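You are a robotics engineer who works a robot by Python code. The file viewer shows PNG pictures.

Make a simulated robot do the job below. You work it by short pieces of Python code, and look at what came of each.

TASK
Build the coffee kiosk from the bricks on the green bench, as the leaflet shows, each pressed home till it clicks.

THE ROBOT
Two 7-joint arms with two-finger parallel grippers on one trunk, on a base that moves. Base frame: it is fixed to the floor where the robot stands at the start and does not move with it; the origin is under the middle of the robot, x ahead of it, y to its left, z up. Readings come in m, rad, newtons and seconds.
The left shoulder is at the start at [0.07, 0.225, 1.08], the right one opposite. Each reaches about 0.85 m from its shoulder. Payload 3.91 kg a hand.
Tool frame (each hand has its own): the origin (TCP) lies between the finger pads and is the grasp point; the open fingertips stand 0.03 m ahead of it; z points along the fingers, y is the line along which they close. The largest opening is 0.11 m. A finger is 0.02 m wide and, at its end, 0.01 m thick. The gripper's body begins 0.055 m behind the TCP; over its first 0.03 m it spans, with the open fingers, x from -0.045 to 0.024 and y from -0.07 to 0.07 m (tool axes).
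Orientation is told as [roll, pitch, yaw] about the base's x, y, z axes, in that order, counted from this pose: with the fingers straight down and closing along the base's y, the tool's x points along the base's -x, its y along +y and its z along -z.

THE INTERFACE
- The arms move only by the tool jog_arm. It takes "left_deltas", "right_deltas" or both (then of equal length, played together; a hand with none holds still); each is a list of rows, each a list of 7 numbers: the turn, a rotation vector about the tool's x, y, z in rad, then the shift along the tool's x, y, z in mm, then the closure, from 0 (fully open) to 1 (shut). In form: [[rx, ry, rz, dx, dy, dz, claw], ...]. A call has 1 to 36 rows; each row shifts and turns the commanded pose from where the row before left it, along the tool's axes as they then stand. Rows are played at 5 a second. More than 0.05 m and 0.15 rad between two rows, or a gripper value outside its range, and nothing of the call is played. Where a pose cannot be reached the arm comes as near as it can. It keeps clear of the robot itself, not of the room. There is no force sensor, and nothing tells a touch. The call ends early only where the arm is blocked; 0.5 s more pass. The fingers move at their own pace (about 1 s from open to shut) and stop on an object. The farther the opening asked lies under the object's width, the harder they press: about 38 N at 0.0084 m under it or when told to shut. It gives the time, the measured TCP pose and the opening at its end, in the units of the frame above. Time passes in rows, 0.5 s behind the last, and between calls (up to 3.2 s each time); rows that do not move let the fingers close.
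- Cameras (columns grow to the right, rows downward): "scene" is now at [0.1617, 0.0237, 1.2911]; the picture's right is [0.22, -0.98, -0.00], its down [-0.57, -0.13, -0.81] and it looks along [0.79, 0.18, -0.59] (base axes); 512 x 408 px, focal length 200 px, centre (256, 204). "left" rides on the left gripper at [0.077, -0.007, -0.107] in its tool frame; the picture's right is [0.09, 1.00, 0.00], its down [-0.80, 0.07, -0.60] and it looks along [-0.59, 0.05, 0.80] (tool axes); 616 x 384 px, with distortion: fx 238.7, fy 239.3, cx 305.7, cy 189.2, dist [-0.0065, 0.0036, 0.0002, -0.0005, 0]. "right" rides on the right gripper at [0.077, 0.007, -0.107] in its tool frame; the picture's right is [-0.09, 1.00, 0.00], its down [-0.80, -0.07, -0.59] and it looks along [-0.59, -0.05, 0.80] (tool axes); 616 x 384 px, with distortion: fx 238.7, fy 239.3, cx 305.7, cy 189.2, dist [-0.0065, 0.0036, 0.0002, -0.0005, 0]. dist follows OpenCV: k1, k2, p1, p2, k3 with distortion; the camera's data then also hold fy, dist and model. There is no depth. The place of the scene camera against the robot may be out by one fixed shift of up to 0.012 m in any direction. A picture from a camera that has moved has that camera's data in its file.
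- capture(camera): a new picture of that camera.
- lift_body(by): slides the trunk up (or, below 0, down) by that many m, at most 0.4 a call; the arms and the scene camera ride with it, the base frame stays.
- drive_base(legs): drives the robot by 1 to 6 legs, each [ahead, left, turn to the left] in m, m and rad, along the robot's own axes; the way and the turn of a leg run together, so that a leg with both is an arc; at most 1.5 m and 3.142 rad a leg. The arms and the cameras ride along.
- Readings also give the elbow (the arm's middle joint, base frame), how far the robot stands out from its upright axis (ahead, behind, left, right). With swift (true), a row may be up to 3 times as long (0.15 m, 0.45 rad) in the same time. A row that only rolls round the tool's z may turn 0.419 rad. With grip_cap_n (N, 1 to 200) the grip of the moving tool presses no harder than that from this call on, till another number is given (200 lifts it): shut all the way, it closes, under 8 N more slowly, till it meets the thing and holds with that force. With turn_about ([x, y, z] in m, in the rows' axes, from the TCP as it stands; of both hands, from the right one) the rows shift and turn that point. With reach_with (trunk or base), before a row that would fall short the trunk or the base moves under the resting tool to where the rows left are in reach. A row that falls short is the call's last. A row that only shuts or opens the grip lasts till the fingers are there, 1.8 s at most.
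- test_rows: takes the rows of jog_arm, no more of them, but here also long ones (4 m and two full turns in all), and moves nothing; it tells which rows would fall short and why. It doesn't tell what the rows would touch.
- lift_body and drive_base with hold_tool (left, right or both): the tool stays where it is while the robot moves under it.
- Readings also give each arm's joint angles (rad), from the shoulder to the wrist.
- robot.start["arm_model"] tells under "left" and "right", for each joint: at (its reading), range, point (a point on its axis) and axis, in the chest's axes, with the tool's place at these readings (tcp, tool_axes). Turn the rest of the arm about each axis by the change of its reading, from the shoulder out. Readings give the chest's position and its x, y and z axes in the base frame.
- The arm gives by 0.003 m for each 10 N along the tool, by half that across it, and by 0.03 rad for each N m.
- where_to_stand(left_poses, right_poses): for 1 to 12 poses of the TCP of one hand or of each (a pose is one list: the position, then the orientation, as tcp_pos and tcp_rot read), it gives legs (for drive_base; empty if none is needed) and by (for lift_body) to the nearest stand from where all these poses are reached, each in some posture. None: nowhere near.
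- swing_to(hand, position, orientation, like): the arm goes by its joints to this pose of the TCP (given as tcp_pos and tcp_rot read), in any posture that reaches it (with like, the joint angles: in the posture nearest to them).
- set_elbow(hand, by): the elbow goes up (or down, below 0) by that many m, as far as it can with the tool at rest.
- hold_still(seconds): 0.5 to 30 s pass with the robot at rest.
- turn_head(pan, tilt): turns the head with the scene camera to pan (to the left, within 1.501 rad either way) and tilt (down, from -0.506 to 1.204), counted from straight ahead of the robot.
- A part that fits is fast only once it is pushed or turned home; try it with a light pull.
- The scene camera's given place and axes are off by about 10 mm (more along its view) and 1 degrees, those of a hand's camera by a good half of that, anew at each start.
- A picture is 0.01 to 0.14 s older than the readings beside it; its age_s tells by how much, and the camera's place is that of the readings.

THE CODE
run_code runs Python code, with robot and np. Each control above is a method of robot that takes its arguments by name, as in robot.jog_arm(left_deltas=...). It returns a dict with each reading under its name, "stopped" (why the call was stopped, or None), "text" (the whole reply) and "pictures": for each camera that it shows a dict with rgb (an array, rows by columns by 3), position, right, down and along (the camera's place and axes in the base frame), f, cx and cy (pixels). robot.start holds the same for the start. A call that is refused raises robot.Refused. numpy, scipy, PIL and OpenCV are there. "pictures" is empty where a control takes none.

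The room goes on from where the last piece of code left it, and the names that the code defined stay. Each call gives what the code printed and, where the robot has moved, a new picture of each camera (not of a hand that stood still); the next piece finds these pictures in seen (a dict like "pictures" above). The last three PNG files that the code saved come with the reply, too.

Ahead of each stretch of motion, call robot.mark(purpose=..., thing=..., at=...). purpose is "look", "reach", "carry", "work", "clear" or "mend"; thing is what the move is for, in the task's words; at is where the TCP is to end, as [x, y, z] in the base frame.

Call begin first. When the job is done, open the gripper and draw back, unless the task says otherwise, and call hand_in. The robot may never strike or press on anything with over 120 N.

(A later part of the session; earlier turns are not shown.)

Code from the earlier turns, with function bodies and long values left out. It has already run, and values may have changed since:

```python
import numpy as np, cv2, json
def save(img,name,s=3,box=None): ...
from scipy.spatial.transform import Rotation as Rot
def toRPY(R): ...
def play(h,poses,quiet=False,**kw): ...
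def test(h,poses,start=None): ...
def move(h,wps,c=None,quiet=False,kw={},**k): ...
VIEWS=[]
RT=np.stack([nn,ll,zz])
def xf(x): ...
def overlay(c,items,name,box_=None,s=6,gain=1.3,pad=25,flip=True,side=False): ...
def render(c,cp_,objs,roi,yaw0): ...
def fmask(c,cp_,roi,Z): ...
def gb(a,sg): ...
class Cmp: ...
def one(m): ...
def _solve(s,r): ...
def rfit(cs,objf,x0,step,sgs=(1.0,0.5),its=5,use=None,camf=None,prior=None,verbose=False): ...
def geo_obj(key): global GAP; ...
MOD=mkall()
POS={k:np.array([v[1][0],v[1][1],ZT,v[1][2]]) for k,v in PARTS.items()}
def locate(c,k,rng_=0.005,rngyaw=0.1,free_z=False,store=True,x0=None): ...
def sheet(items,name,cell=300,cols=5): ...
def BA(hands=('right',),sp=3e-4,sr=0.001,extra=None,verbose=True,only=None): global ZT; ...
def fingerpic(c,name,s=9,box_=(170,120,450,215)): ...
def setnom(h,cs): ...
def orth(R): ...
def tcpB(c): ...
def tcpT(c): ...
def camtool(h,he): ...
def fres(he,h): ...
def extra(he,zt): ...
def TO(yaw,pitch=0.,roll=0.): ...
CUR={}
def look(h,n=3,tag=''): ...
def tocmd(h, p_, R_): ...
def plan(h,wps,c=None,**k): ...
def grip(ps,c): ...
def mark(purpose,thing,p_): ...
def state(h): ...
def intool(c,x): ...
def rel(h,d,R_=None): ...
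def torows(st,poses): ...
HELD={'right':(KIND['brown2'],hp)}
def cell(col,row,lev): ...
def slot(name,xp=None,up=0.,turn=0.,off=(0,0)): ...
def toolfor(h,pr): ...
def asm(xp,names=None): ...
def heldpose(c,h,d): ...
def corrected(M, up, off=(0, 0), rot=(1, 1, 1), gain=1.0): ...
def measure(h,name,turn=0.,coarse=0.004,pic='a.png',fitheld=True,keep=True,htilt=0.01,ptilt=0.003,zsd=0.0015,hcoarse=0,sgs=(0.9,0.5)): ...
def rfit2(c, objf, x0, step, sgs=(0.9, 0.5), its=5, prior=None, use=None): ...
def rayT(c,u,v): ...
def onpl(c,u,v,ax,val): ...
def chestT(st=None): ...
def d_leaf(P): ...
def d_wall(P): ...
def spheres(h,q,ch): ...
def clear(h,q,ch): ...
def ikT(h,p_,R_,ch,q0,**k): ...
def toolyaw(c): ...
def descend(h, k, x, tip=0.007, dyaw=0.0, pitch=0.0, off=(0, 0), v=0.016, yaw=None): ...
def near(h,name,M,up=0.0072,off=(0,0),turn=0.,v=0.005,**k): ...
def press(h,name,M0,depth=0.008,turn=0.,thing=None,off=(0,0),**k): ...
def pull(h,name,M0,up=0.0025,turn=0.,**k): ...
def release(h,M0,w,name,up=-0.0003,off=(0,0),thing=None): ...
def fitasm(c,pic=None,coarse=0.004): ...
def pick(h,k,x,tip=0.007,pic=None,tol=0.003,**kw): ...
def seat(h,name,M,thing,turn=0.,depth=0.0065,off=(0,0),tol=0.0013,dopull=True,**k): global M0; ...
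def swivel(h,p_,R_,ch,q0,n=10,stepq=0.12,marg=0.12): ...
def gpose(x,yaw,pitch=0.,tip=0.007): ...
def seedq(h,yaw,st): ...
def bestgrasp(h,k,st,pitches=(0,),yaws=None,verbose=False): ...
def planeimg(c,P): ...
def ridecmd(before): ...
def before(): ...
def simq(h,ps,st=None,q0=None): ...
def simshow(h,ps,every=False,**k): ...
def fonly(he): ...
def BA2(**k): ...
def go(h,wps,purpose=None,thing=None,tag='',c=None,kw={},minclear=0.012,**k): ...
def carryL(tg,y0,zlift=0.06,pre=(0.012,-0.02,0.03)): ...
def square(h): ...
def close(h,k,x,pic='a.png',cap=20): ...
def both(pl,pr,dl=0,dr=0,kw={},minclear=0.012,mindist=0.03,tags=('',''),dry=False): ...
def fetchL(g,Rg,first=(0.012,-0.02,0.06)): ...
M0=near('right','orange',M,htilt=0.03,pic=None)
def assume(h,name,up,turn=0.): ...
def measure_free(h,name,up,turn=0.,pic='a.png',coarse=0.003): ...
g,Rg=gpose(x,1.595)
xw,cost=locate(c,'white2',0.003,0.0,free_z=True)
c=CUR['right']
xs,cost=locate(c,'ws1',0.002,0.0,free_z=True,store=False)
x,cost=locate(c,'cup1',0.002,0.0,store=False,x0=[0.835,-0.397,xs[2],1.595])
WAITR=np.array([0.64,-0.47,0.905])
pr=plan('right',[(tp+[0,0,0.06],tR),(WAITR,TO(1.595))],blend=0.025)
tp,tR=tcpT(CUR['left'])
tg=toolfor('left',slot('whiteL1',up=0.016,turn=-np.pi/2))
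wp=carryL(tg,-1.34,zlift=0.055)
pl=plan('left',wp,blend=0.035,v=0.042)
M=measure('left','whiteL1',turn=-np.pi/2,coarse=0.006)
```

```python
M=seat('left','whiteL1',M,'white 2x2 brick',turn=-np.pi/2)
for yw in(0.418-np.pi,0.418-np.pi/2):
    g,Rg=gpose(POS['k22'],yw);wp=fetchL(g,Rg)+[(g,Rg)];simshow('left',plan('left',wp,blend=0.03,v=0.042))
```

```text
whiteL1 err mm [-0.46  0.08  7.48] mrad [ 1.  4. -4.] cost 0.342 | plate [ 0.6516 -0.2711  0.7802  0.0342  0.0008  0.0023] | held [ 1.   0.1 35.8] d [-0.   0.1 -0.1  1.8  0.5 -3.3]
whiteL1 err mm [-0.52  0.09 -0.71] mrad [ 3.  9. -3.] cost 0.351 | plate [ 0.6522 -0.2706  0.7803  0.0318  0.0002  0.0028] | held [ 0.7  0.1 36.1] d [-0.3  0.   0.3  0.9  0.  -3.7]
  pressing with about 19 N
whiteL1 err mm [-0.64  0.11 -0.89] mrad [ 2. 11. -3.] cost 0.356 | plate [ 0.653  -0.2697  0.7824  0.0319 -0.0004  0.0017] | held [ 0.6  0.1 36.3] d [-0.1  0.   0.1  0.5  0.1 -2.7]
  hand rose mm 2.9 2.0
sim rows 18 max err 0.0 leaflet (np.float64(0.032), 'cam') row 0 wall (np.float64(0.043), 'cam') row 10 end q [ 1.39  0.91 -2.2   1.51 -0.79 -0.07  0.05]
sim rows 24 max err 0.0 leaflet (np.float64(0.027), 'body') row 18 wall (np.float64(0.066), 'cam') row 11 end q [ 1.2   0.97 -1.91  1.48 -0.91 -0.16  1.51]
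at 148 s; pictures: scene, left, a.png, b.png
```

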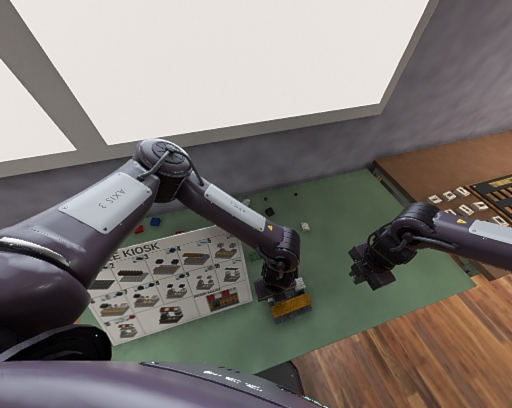

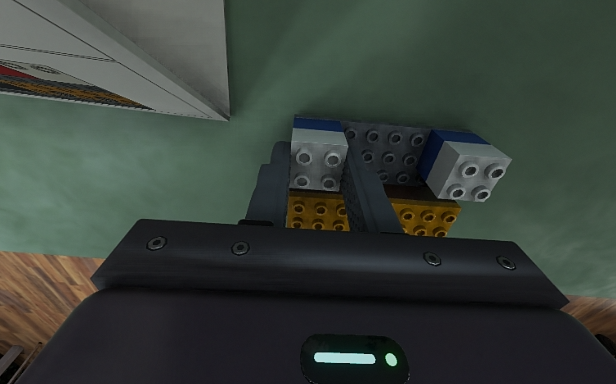

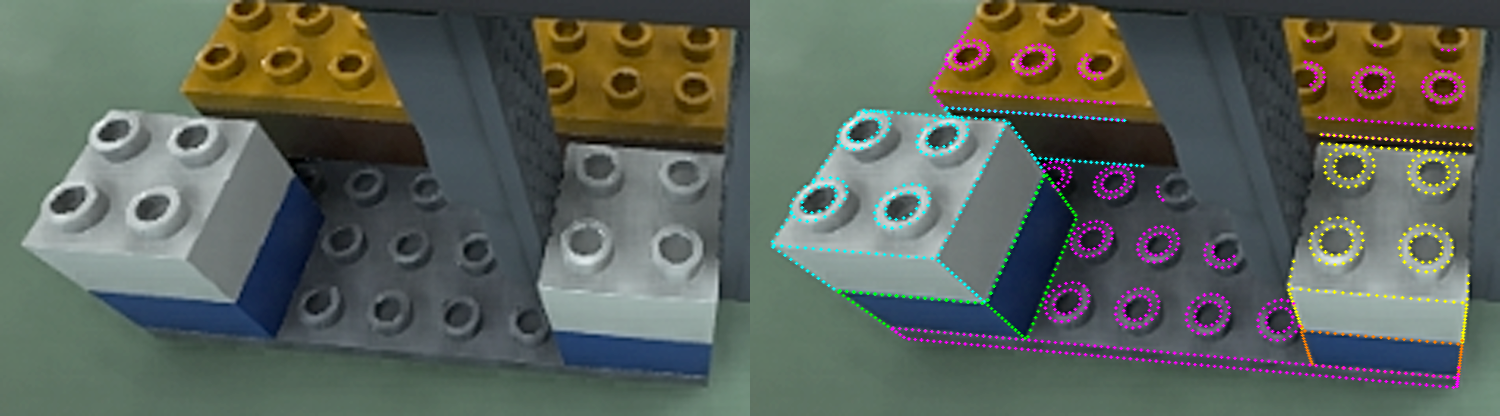

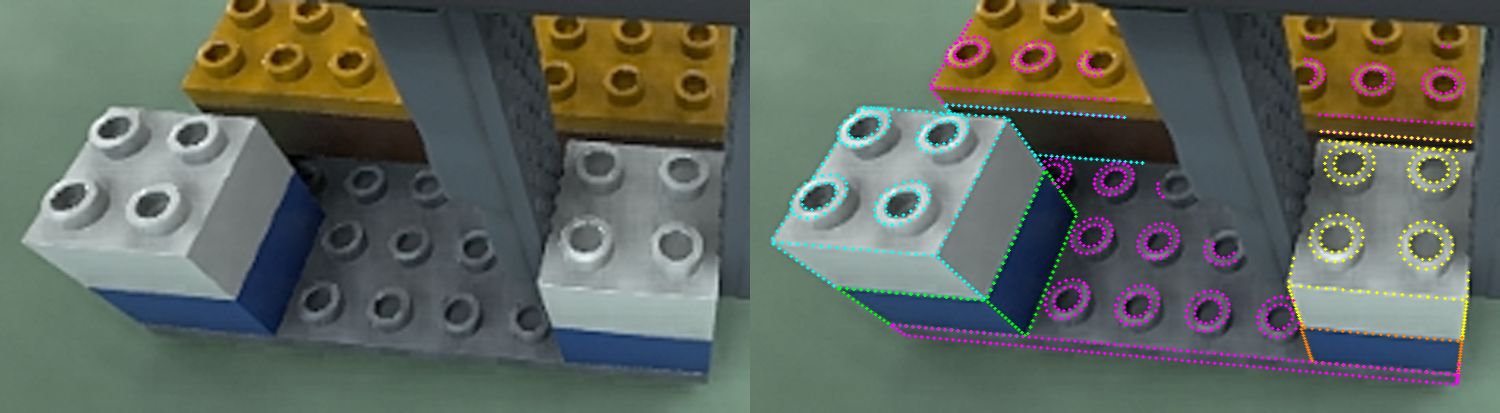

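```python
release('left',M0,0.046,'whiteL1',thing='white 2x2 brick')
g,Rg=gpose(POS['k22'],POS['k22'][3]-np.pi);pl=plan('left',fetchL(g,Rg),blend=0.03,v=0.042)
tg=toolfor('right',slot('cupR',up=0.016,turn=np.pi/2));print(tg[0],toRPY(tg[1]))
pr=plan('right',[(tg[0]+[0,-0.02,0.025],tg[1]),tg],blend=0.02,v=0.03)
mark('carry','white round 1x1 brick',tg[0])
both(pl,pr,dr=8,tags=('pre k22','hover cupR'))
M=measure('right','cupR',turn=np.pi/2,coarse=0.006)
xk,cost=locate(CUR['left'],'k22',0.005,0.05,free_z=True);print(xk,cost);overlay(CUR['left'],[(MOD['b22'],xf(xk))],'b.png',side=True);
```

```text
released whiteL1 w 0.0458 t 149.8
[ 0.6295  -0.31221  0.866  ] [-0.      -0.00704  1.60259]
sim rows 17 max err 0.0 leaflet (np.float64(0.032), 'cam') row 0 wall (np.float64(0.043), 'cam') row 10 end q [ 1.48  0.98 -2.19  1.61 -0.88 -0.08  0.06]
sim rows 17 max err 0.0001 leaflet (np.float64(0.121), 'body') row 15 wall (np.float64(0.406), 'body') row 0 end q [ 1.37  0.46 -2.06  1.86 -1.05 -0.34  0.73]
arm to arm 0.077 row 4 of 17
left pre k22 t 154.2 q [ 1.45  1.01 -2.13  1.62 -0.91 -0.1   0.03] 0.041 wrist 0.096 cam
  tool(T) [ 0.9429  -0.01188  0.85583] [ 0.0075 -0.0015 -2.7273] cam-read mm [-1.6 -0.6 -1. ] cmd-tool mm [ 0.4 -0.6  0.5] mrad [ 4. -2. -0.] w 0.0458
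right hover cupR t 154.2 q [ 1.38  0.46 -2.07  1.89 -1.05 -0.35  0.75] 0.12 body 0.418 wrist
  tool(T) [ 0.63161 -0.31355  0.86518] [-0.0053  0.0007  1.6051] cam-read mm [ 0.2  0.  -1.1] cmd-tool mm [ 3.7 -3.3 -0.1] mrad [ 5. -4. -1.] w 0.0143
cupR err mm [ 0.36  6.01 16.12] mrad [-9. -5.  0.] cost 0.341 | plate [ 0.6538 -0.2778  0.7791  0.0489  0.0009 -0.0001] | held [-0.7 -0.  38. ] d [-0.1 -0.   0.3  0.  -0.   0.1]
[ 0.94052 -0.01324  0.77777  0.42357] 0.245
at 154 s; pictures: scene, right, left, a.png, b.png
```

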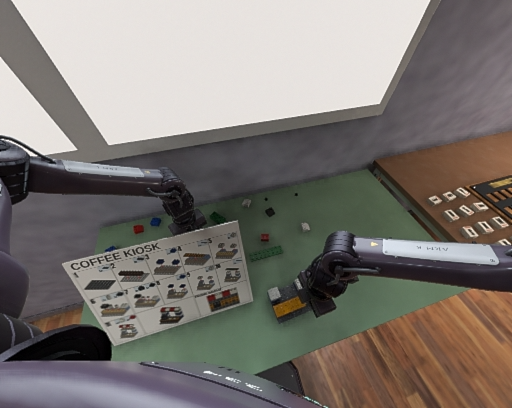

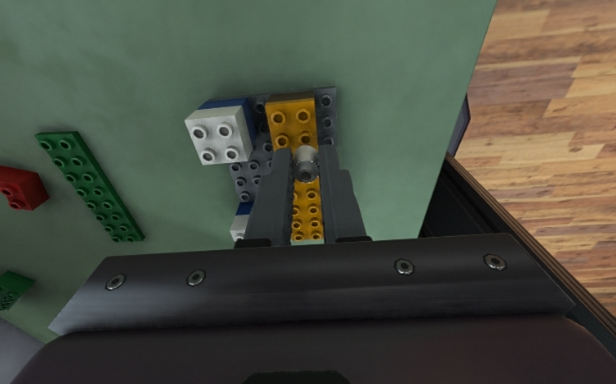

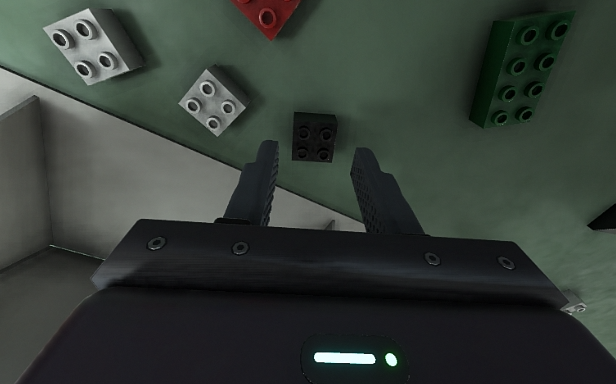

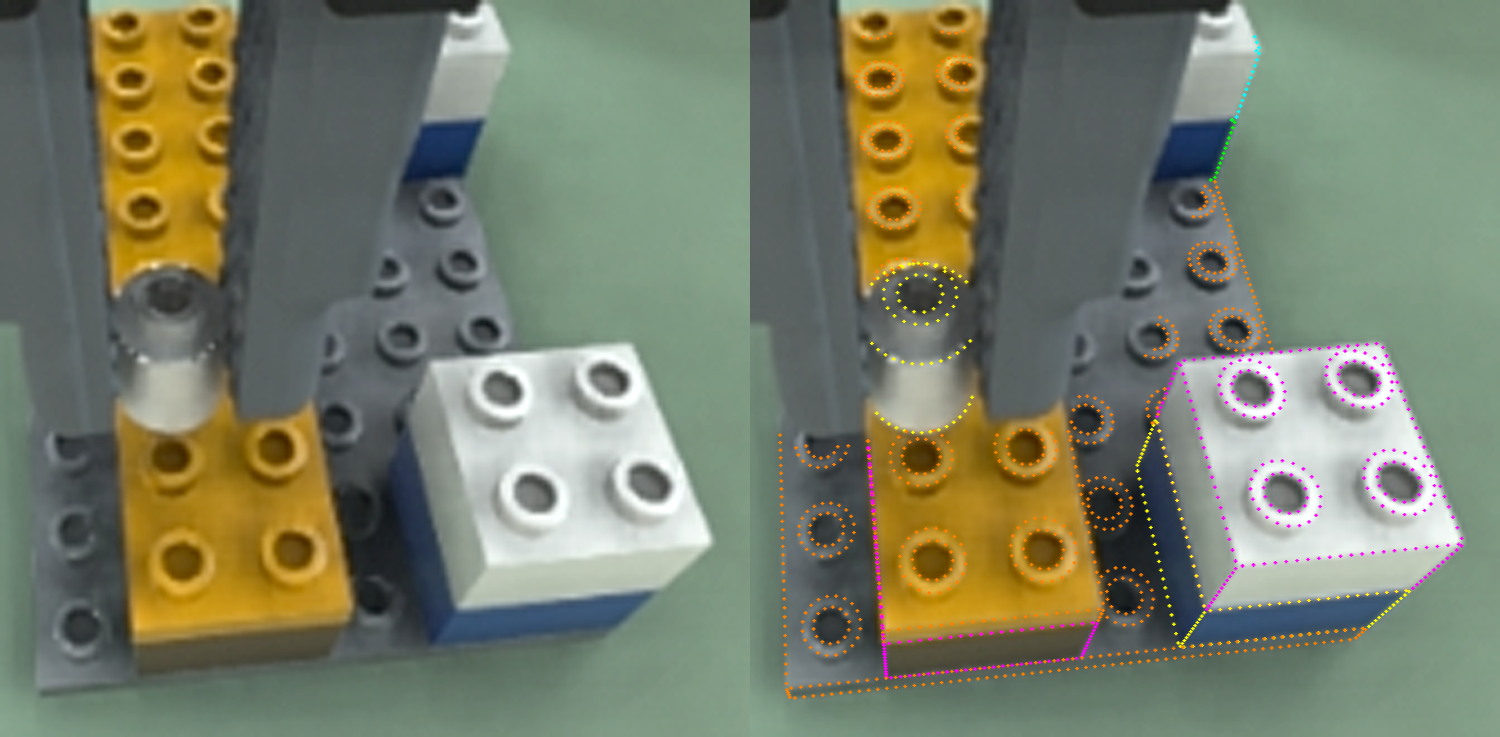

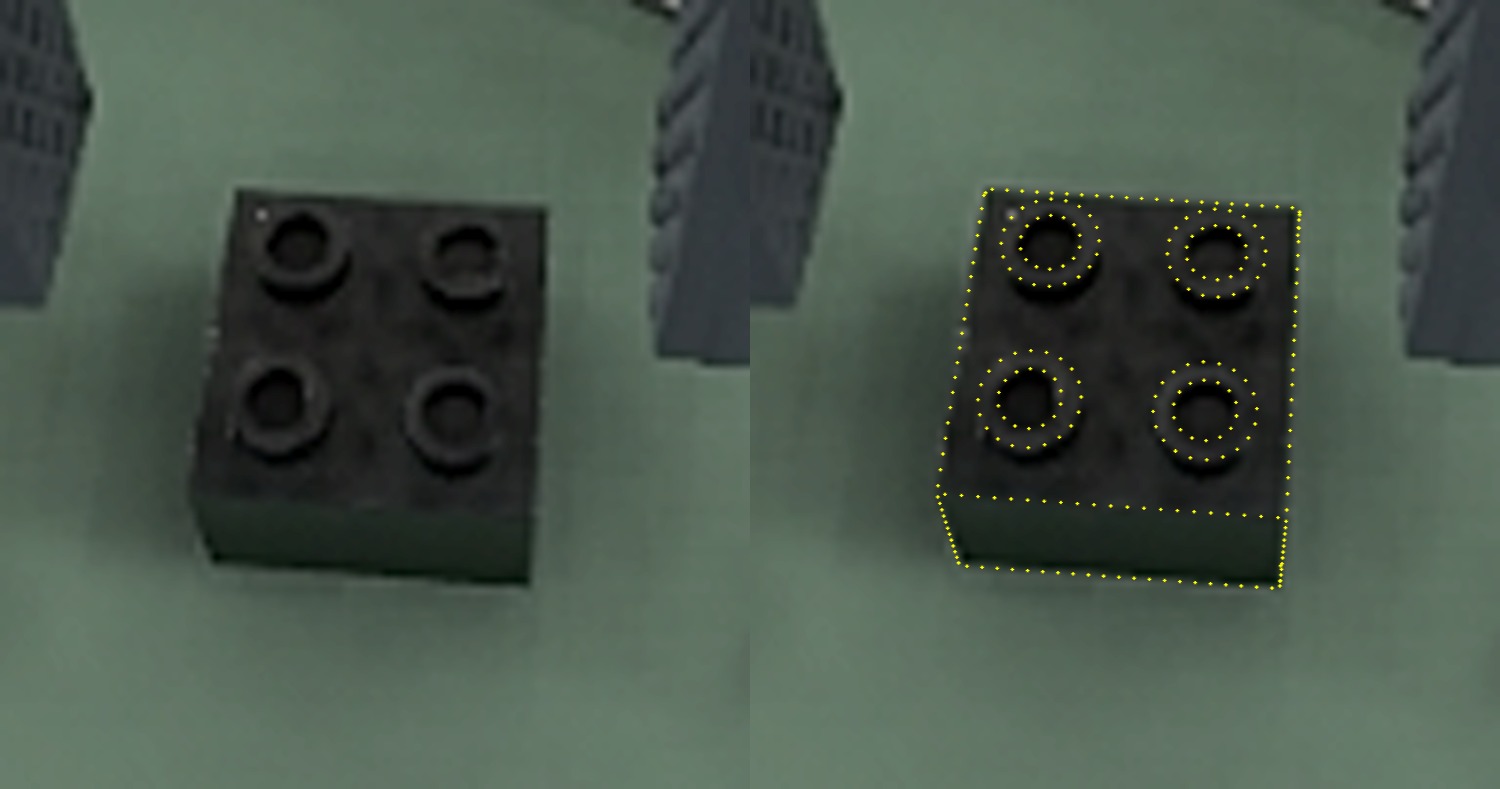

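```python
keep=POS['base'].copy();POS['base']=np.array([0.6522,-0.2706,0.7803,0.0318])
v=[c for c in VIEWS if c['tag']=='rel whiteL1'][0];fitasm(v,'a.png',coarse=0.008);POS['base']=keep
print([(RT@(a[0]-pl[0][0])*1000).round(1).tolist() for a in pl[:4]],(RT@(pl[0][0]-v['cmd'][0])*1000).round(1))
for tag in('rel blueL1','rel whiteR1','rel blueR1'):
    print(tag,[c['id'] for c in VIEWS if c['tag']==tag])
```

```text
assembly [ 0.6534 -0.2784  0.7797  0.044  -0.0003  0.0017] 0.353
[[0.0, 0.0, 0.0], [11.6, -14.1, 31.5], [41.1, -31.9, 47.4], [77.6, -47.2, 56.8]] [ 0.2 -0.4 20.2]
rel blueL1 [44]
rel whiteR1 [59]
rel blueR1 [28]
at 154 s; pictures: a.png
```

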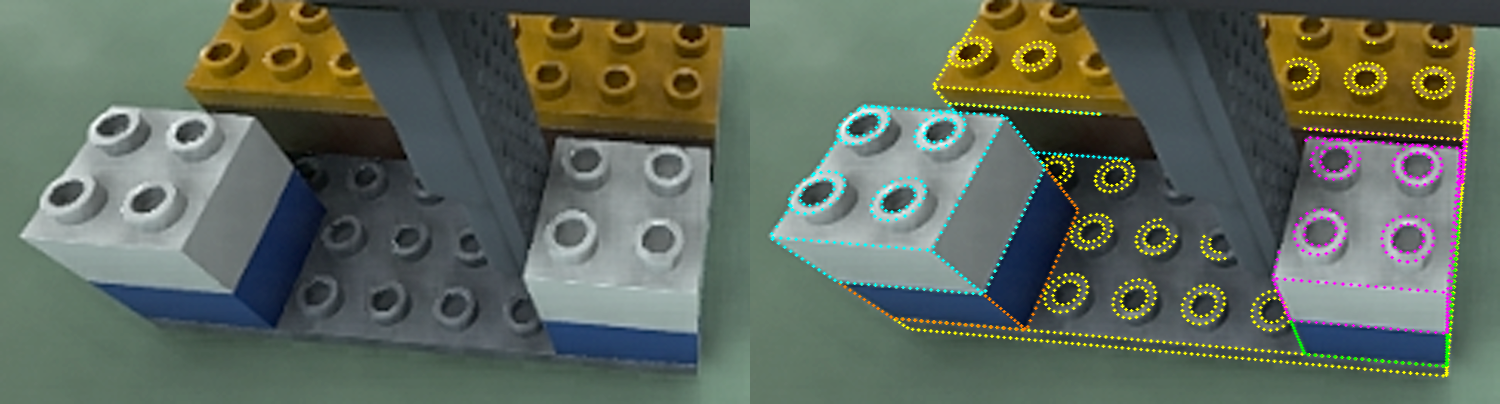

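```python
M0=near('right','cupR',M,turn=np.pi/2,pic='b.png')
if np.linalg.norm(M0['e'][:2])<0.0012:
    M=press('right','cupR',M0,depth=0.003,turn=np.pi/2,thing='white round 1x1 brick')
```

```text
cupR err mm [-1.54 -1.17  6.65] mrad [0. 2. 0.] cost 0.334 | plate [ 0.6534 -0.2769  0.7806  0.0495  0.0008  0.0001] | held [-0.7  0.  38.1] d [-0.   0.   0.1  0.   0.1  0.5]
at 155 s; pictures: scene, right, b.png
```

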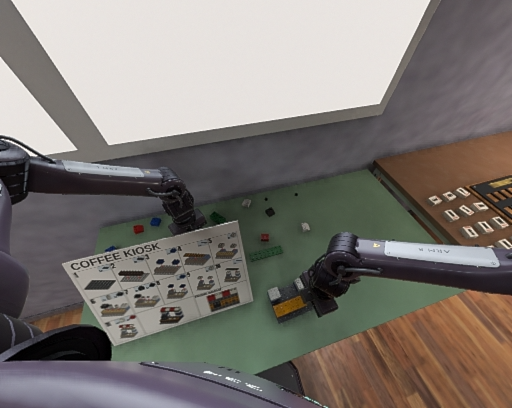

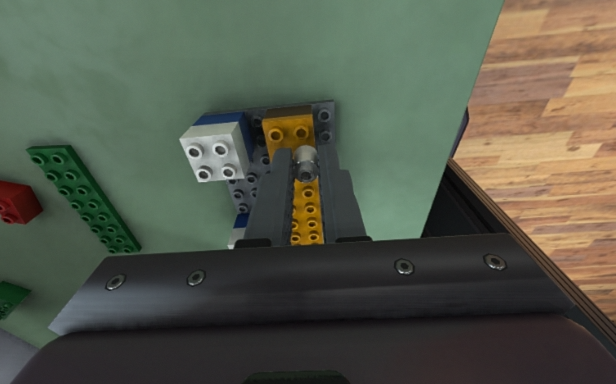

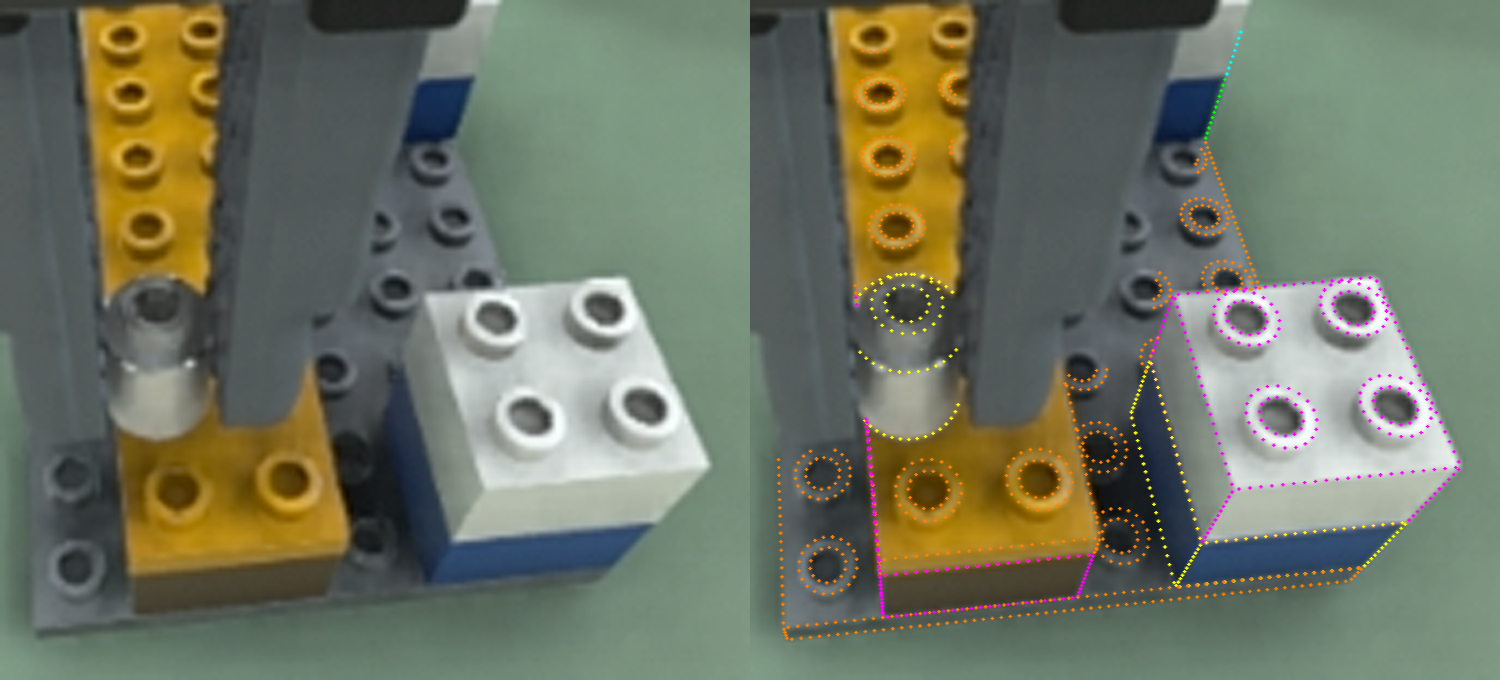

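```python
M0=near('right','cupR',M0,up=0.0058,turn=np.pi/2,pic=None)
if np.linalg.norm(M0['e'][:2])<0.0012:
    M=press('right','cupR',M0,depth=0.003,turn=np.pi/2,thing='white round 1x1 brick')
```

```text
cupR err mm [-0.7  -0.22  5.25] mrad [-3.  1.  0.] cost 0.343 | plate [ 0.6533 -0.2771  0.7796  0.047   0.0016  0.0006] | held [-0.7  0.1 38.2] d [-0.   0.1  0.2  0.   0.2  0.3]
cupR err mm [1.06 1.08 2.76] mrad [-5.  3.  0.] cost 0.348 | plate [ 0.6526 -0.2786  0.7806  0.0486  0.0009  0.0003] | held [-0.8  0.  38.2] d [-0.  -0.   0.   0.  -0.1  0.4]
  pressing with about 19 N
at 157 s; pictures: scene, right, a.png
```

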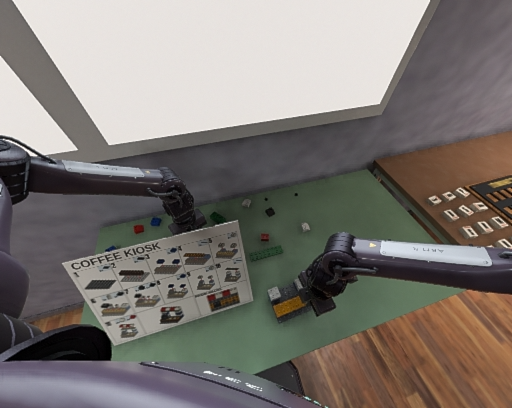

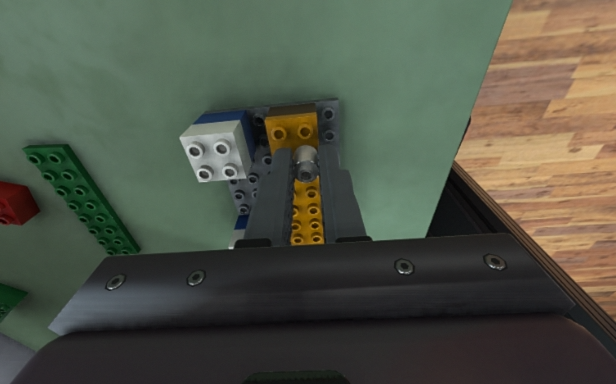

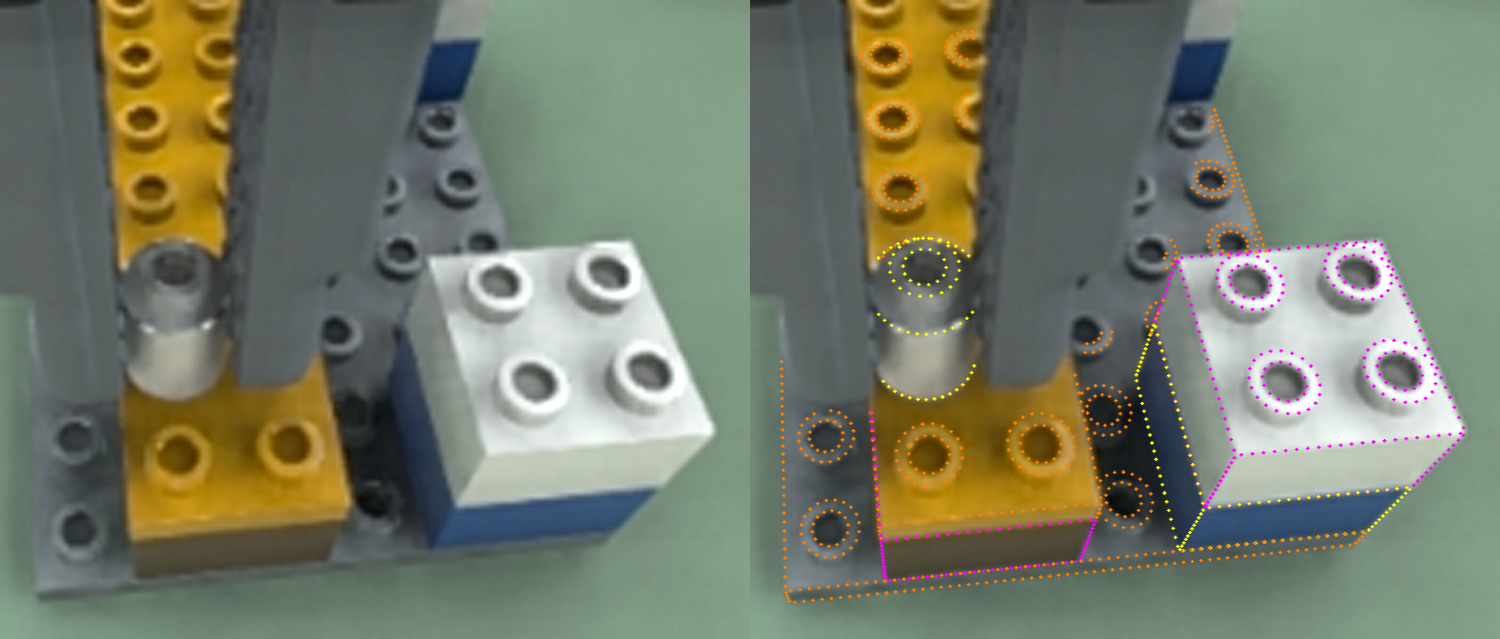

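```python
a=corrected(M0,0.002,off=(-0.0009,-0.0009),rot=(0.3,0.3,1));b=corrected(M0,0.002,rot=(0.3,0.3,1))
r=play('right',[(*b,1.0),(*a,1.0)],quiet=True);look('right',tag='slide');M=measure('right','cupR',turn=np.pi/2,coarse=0.002);state('right')
```

```text
cupR err mm [0.26 0.06 2.52] mrad [-3.  0.  0.] cost 0.345 | plate [ 0.654  -0.2773  0.7789  0.0489  0.0011  0.0005] | held [-0.9  0.  38.4] d [-0.1  0.   0.1  0.   0.  -0.1]
  tool(T) [ 0.63235 -0.31949  0.85177] [ 0.0007 -0.006   1.6051] cam-read mm [-0.9 -0.8 -1. ] cmd-tool mm [ 4.2 -3.   0.3] mrad [ 3. -9. -1.] w 0.0143
at 158 s; pictures: scene, a.png
```

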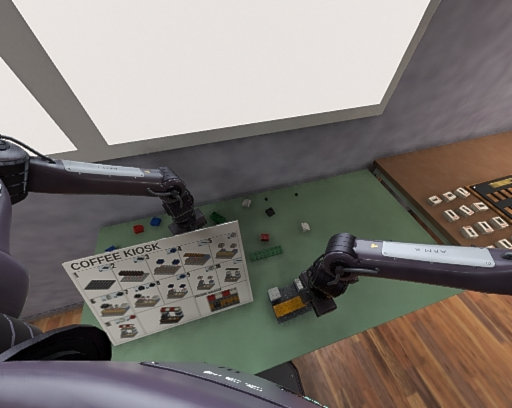

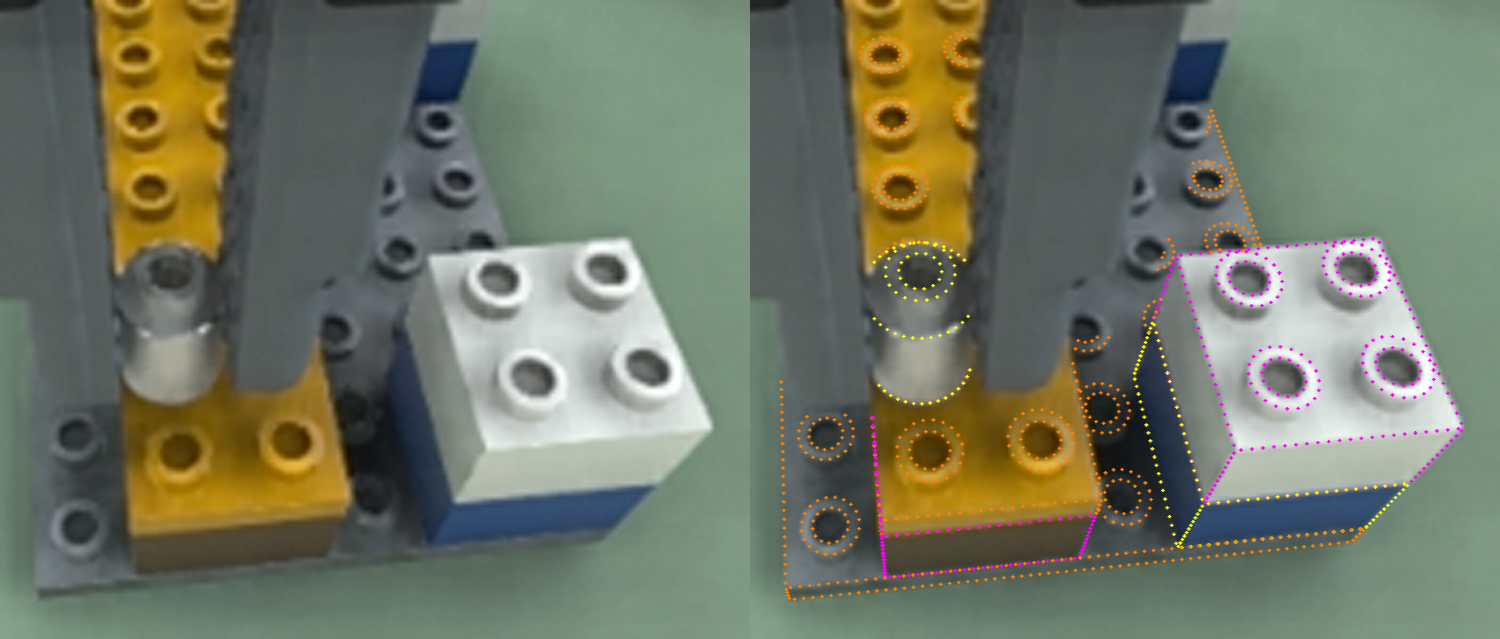

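```python
M0=dict(M);M0['e']=np.array([0,0,0.002]);M0['er']=np.zeros(3)
M=press('right','cupR',M0,depth=0.003,turn=np.pi/2)
```

```text
cupR err mm [0.21 0.08 2.46] mrad [-2.  1.  0.] cost 0.346 | plate [ 0.654  -0.2773  0.7789  0.0492  0.0012  0.0007] | held [-0.9  0.  38.5] d [-0.1 -0.   0.1  0.   0.   0.1]
  pressing with about 18 N
at 159 s; pictures: scene, a.png
```

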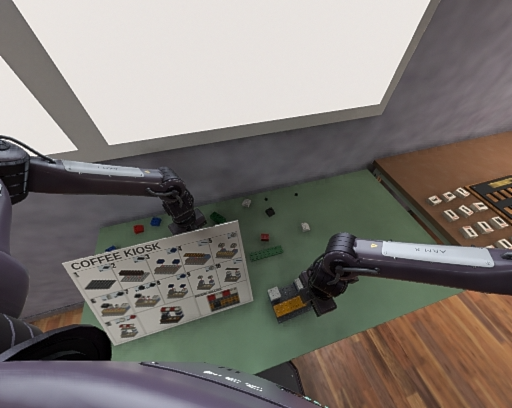

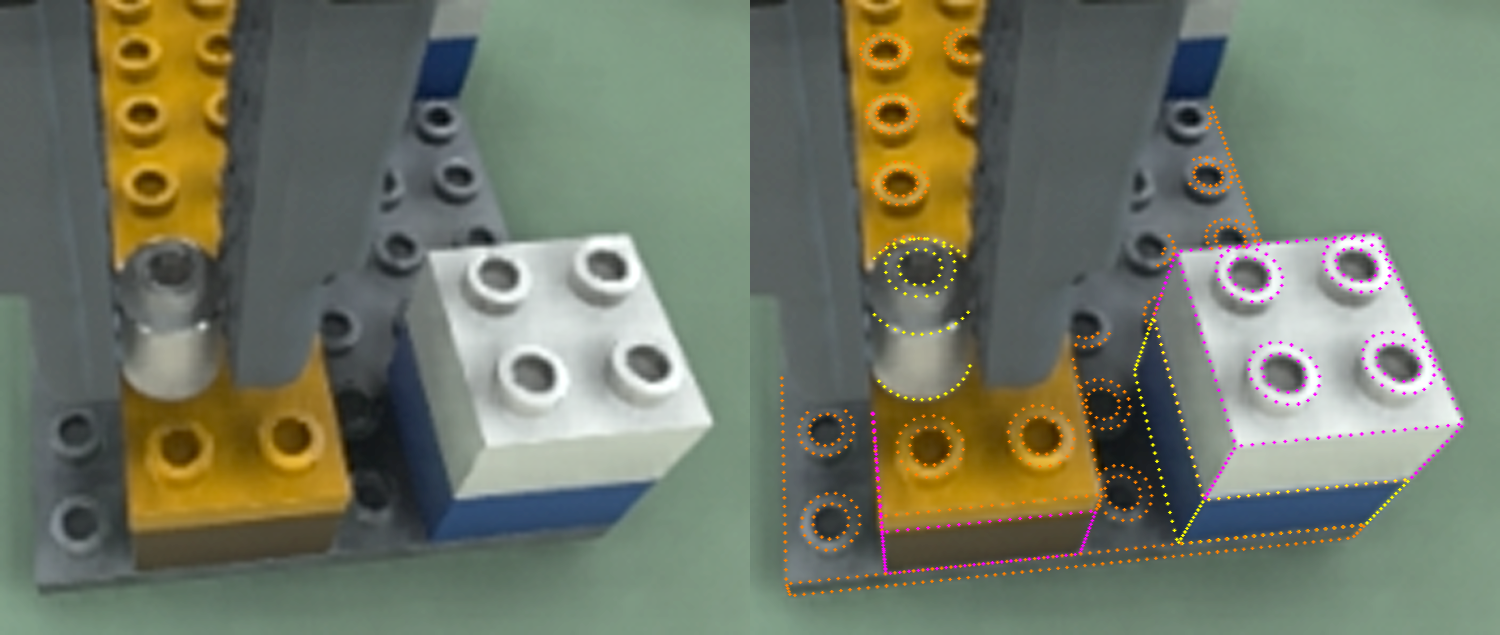

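```python
M=press('right','cupR',M0,depth=0.007,turn=np.pi/2);state('right')
```

```text
cupR err mm [0.26 0.16 2.21] mrad [-5.  0.  0.] cost 0.347 | plate [ 0.6541 -0.2774  0.7787  0.049   0.001   0.0007] | held [-1.   0.  38.6] d [-0.1 -0.   0.2  0.  -0.1 -0.1]
  pressing with about 31 N
  tool(T) [ 0.63247 -0.31961  0.85146] [ 0.0012 -0.0047  1.6058] cam-read mm [-0.9 -0.7 -1. ] cmd-tool mm [ 4.1 -2.8 -8.4] mrad [ 5. -9. -2.] w 0.0143
at 160 s; pictures: scene, a.png
```

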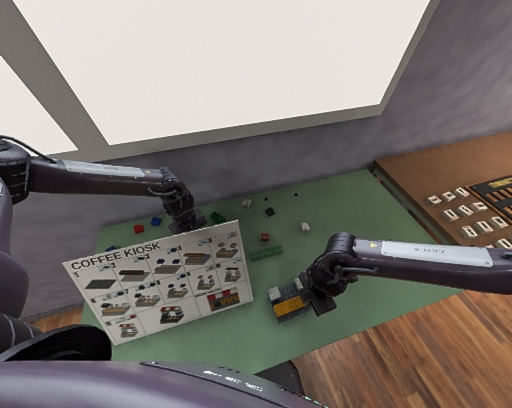

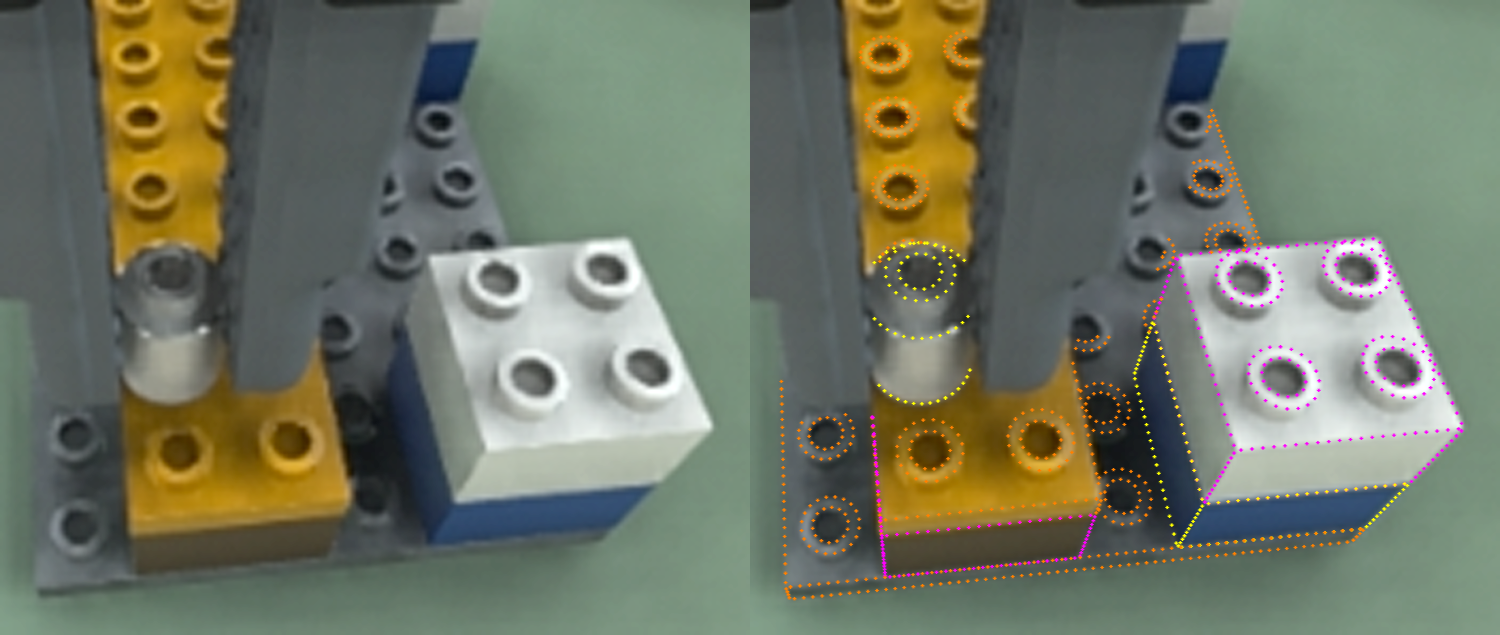

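```python
mark('mend','white round 1x1 brick',toolfor('right',slot('cupR',turn=np.pi/2))[0])
a=corrected(M0,0.0052);r=move('right',[a],v=0.006,quiet=True);look('right',n=6,tag='lift cup');M=measure('right','cupR',turn=np.pi/2,coarse=0.002,zsd=0.003);state('right')
save(CUR['right']['rgb'][::-1,::-1],'b.png',14,(275,195,345,260))
```

```text
cupR err mm [0.48 0.83 4.63] mrad [-2.  0.  0.] cost 0.326 | plate [ 0.6523 -0.2765  0.7798  0.0492  0.0012 -0.0002] | held [-1.3  0.1 38.9] d [-0.3  0.   0.3  0.   0.1 -0.7]
  tool(T) [ 0.63088 -0.3184   0.85525] [ 0.0005 -0.007   1.6057] cam-read mm [-1.5  0.   0. ] cmd-tool mm [ 5.7 -4.1 -0. ] mrad [ 2. -9. -2.] w 0.0143
at 161 s; pictures: scene, right, a.png, b.png
```

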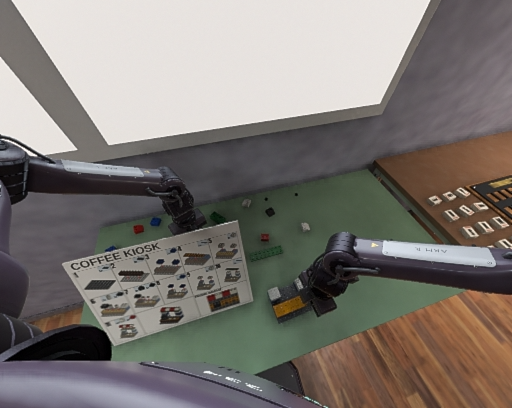

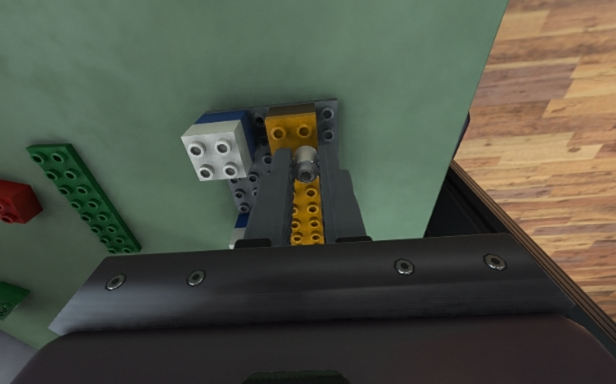

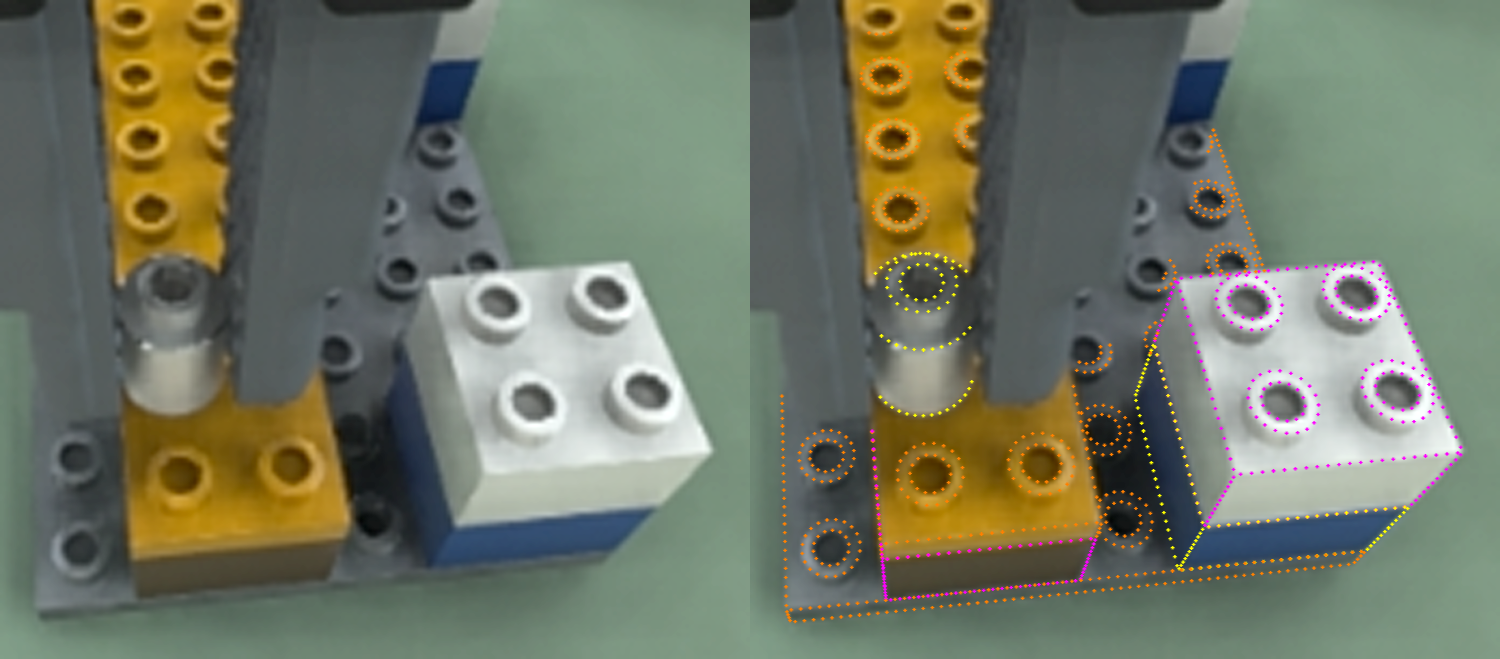

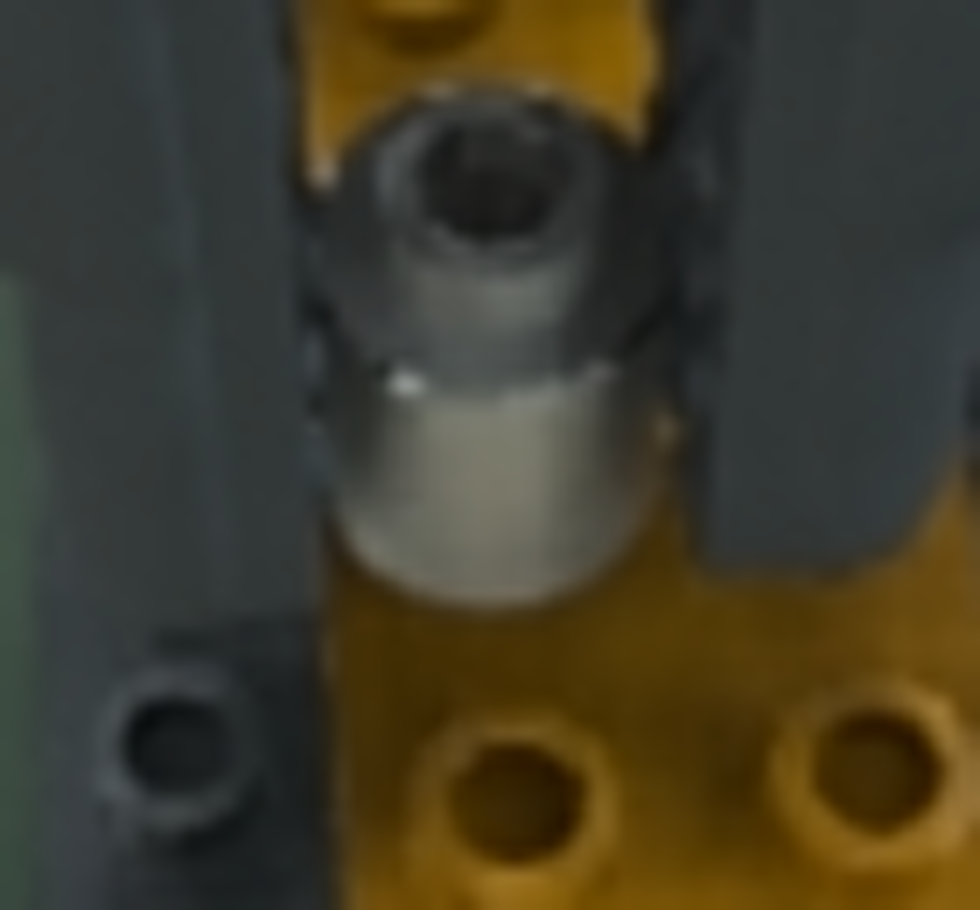

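```python
for v in VIEWS:
    if v['h']=='right' and ('cup' in v['tag'] or v['tag'] in('slide','wait')): print(v['id'],v['tag'],'cam z',round(tcpT(v)[0][2],4),'read z',round(v['tp'][2],4),'cmd z',round(v['cmd'][0][2],4),'pitch',toRPY(tcpT(v)[1]).round(3))
v=[c for c in VIEWS if c['tag']=='closed cup1'][-1];vw=[c for c in VIEWS if c['tag']=='wait'][-1]
for vv in(v,vw,CUR['right']):
    out=[]
    for z in np.arange(0.0365,0.0421,0.001):
        hR=HELD['right'][1][1];tp,tR=tcpT(vv)
        def ob(x,c): return [(MOD['cup'],(tp+tR@np.array([x[0],x[1],z]),tR@Rot.from_rotvec([0,x[2],0]).as_matrix()@hR),0)]
        x,cost,_=rfit(vv,ob,[-0.0006-(z-0.0377)*0.58,0,0],[2e-4,2e-4,0.02],sgs=(0.5,),its=6);out.append((round(z*1e3,1),(x*1e3).round(1).tolist(),cost))
    print(vv['tag'],*out,sep='\n  ')
```

```text
60 pre cup1 cam z 0.8529 read z 0.8555 cmd z 0.8557 pitch [-0.004 -0.002  1.593]
61 down cup1 cam z 0.8166 read z 0.8179 cmd z 0.8181 pitch [0.    0.009 1.592]
62 closed cup1 cam z 0.8158 read z 0.818 cmd z 0.8175 pitch [ 0.004 -0.007  1.595]
67 wait cam z 0.9076 read z 0.9086 cmd z 0.9066 pitch [ 0.002 -0.004  1.595]
73 hover cupR cam z 0.8652 read z 0.8663 cmd z 0.8651 pitch [-0.005  0.001  1.605]
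74 near cupR cam z 0.8572 read z 0.8566 cmd z 0.8561 pitch [ 0.002 -0.008  1.605]
75 near cupR cam z 0.855 read z 0.856 cmd z 0.8553 pitch [ 0.002 -0.007  1.603]
76 press cupR cam z 0.8535 read z 0.8536 cmd z 0.847 pitch [ 0.003 -0.004  1.606]
77 slide cam z 0.8518 read z 0.8528 cmd z 0.852 pitch [ 0.001 -0.006  1.605]
78 press cupR cam z 0.8518 read z 0.8528 cmd z 0.847 pitch [ 0.002 -0.007  1.606]
79 press cupR cam z 0.8515 read z 0.8525 cmd z 0.843 pitch [ 0.001 -0.005  1.606]
80 lift cup cam z 0.8552 read z 0.8552 cmd z 0.8552 pitch [ 0.001 -0.007  1.606]
closed cup1
  (np.float64(36.5), [-0.1, 0.1, -16.3], 0.373)
  (np.float64(37.5), [-0.6, 0.1, -11.3], 0.365)
  (np.float64(38.5), [-1.1, -0.0, -8.4], 0.36)
  (np.float64(39.5), [-1.5, -0.1, -0.7], 0.36)
  (np.float64(40.5), [-2.0, 0.0, 5.7], 0.353)
  (np.float64(41.5), [-2.5, -0.1, 13.5], 0.35)
wait
  (np.float64(36.5), [-0.1, -0.0, -13.0], 0.338)
  (np.float64(37.5), [-0.5, -0.0, -7.1], 0.329)
  (np.float64(38.5), [-1.0, -0.0, -1.8], 0.324)
  (np.float64(39.5), [-1.4, -0.0, 6.4], 0.323)
  (np.float64(40.5), [-1.9, -0.0, 11.3], 0.33)
  (np.float64(41.5), [-2.4, -0.2, 21.0], 0.328)
lift cup
  (np.float64(36.5), [-0.3, 0.2, -21.4], 0.368)
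  (np.float64(37.5), [-0.7, 0.1, -10.5], 0.363)
  (np.float64(38.5), [-1.2, 0.1, -5.9], 0.361)
  (np.float64(39.5), [-1.6, 0.0, 3.1], 0.363)
  (np.float64(40.5), [-2.1, -0.0, 10.2], 0.365)
  (np.float64(41.5), [-2.6, -0.1, 15.3], 0.363)
at 161 s; pictures: none, as the robot has not moved
```

```python
HELD['right']=('cup',(np.array([-0.00085,0.00003,0.038]),HELD['right'][1][1]));square('right')
M=measure('right','cupR',turn=np.pi/2,coarse=0,fitheld=False,pic=None)
a=corrected(M,0.0024,rot=(0,0,0));r=move('right',[a],v=0.0015,quiet=True);look('right',tag='touch cup');M0=measure('right','cupR',turn=np.pi/2,coarse=0.002,fitheld=False);state('right')
```

```text
cupR err mm [0.52 0.37 5.54] mrad [-2.  1.  0.] cost 0.326 | plate [ 0.6523 -0.2765  0.7798  0.0492  0.0013 -0.0001] | held [-0.9  0.  38. ] d [0. 0. 0. 0. 0. 0.]
cupR err mm [-0.83 -0.16  2.69] mrad [-2. -1.  0.] cost 0.332 | plate [ 0.6538 -0.2775  0.7798  0.049   0.0018  0.    ] | held [-0.9  0.  38. ] d [0. 0. 0. 0. 0. 0.]
  tool(T) [ 0.63103 -0.32005  0.8524 ] [-0.0008 -0.0075  1.6054] cam-read mm [-0.4 -0.8  0.4] cmd-tool mm [ 5.1 -2.8 -0.3] mrad [ 2. -7. -2.] w 0.0143
at 162 s; pictures: scene, right, a.png
```

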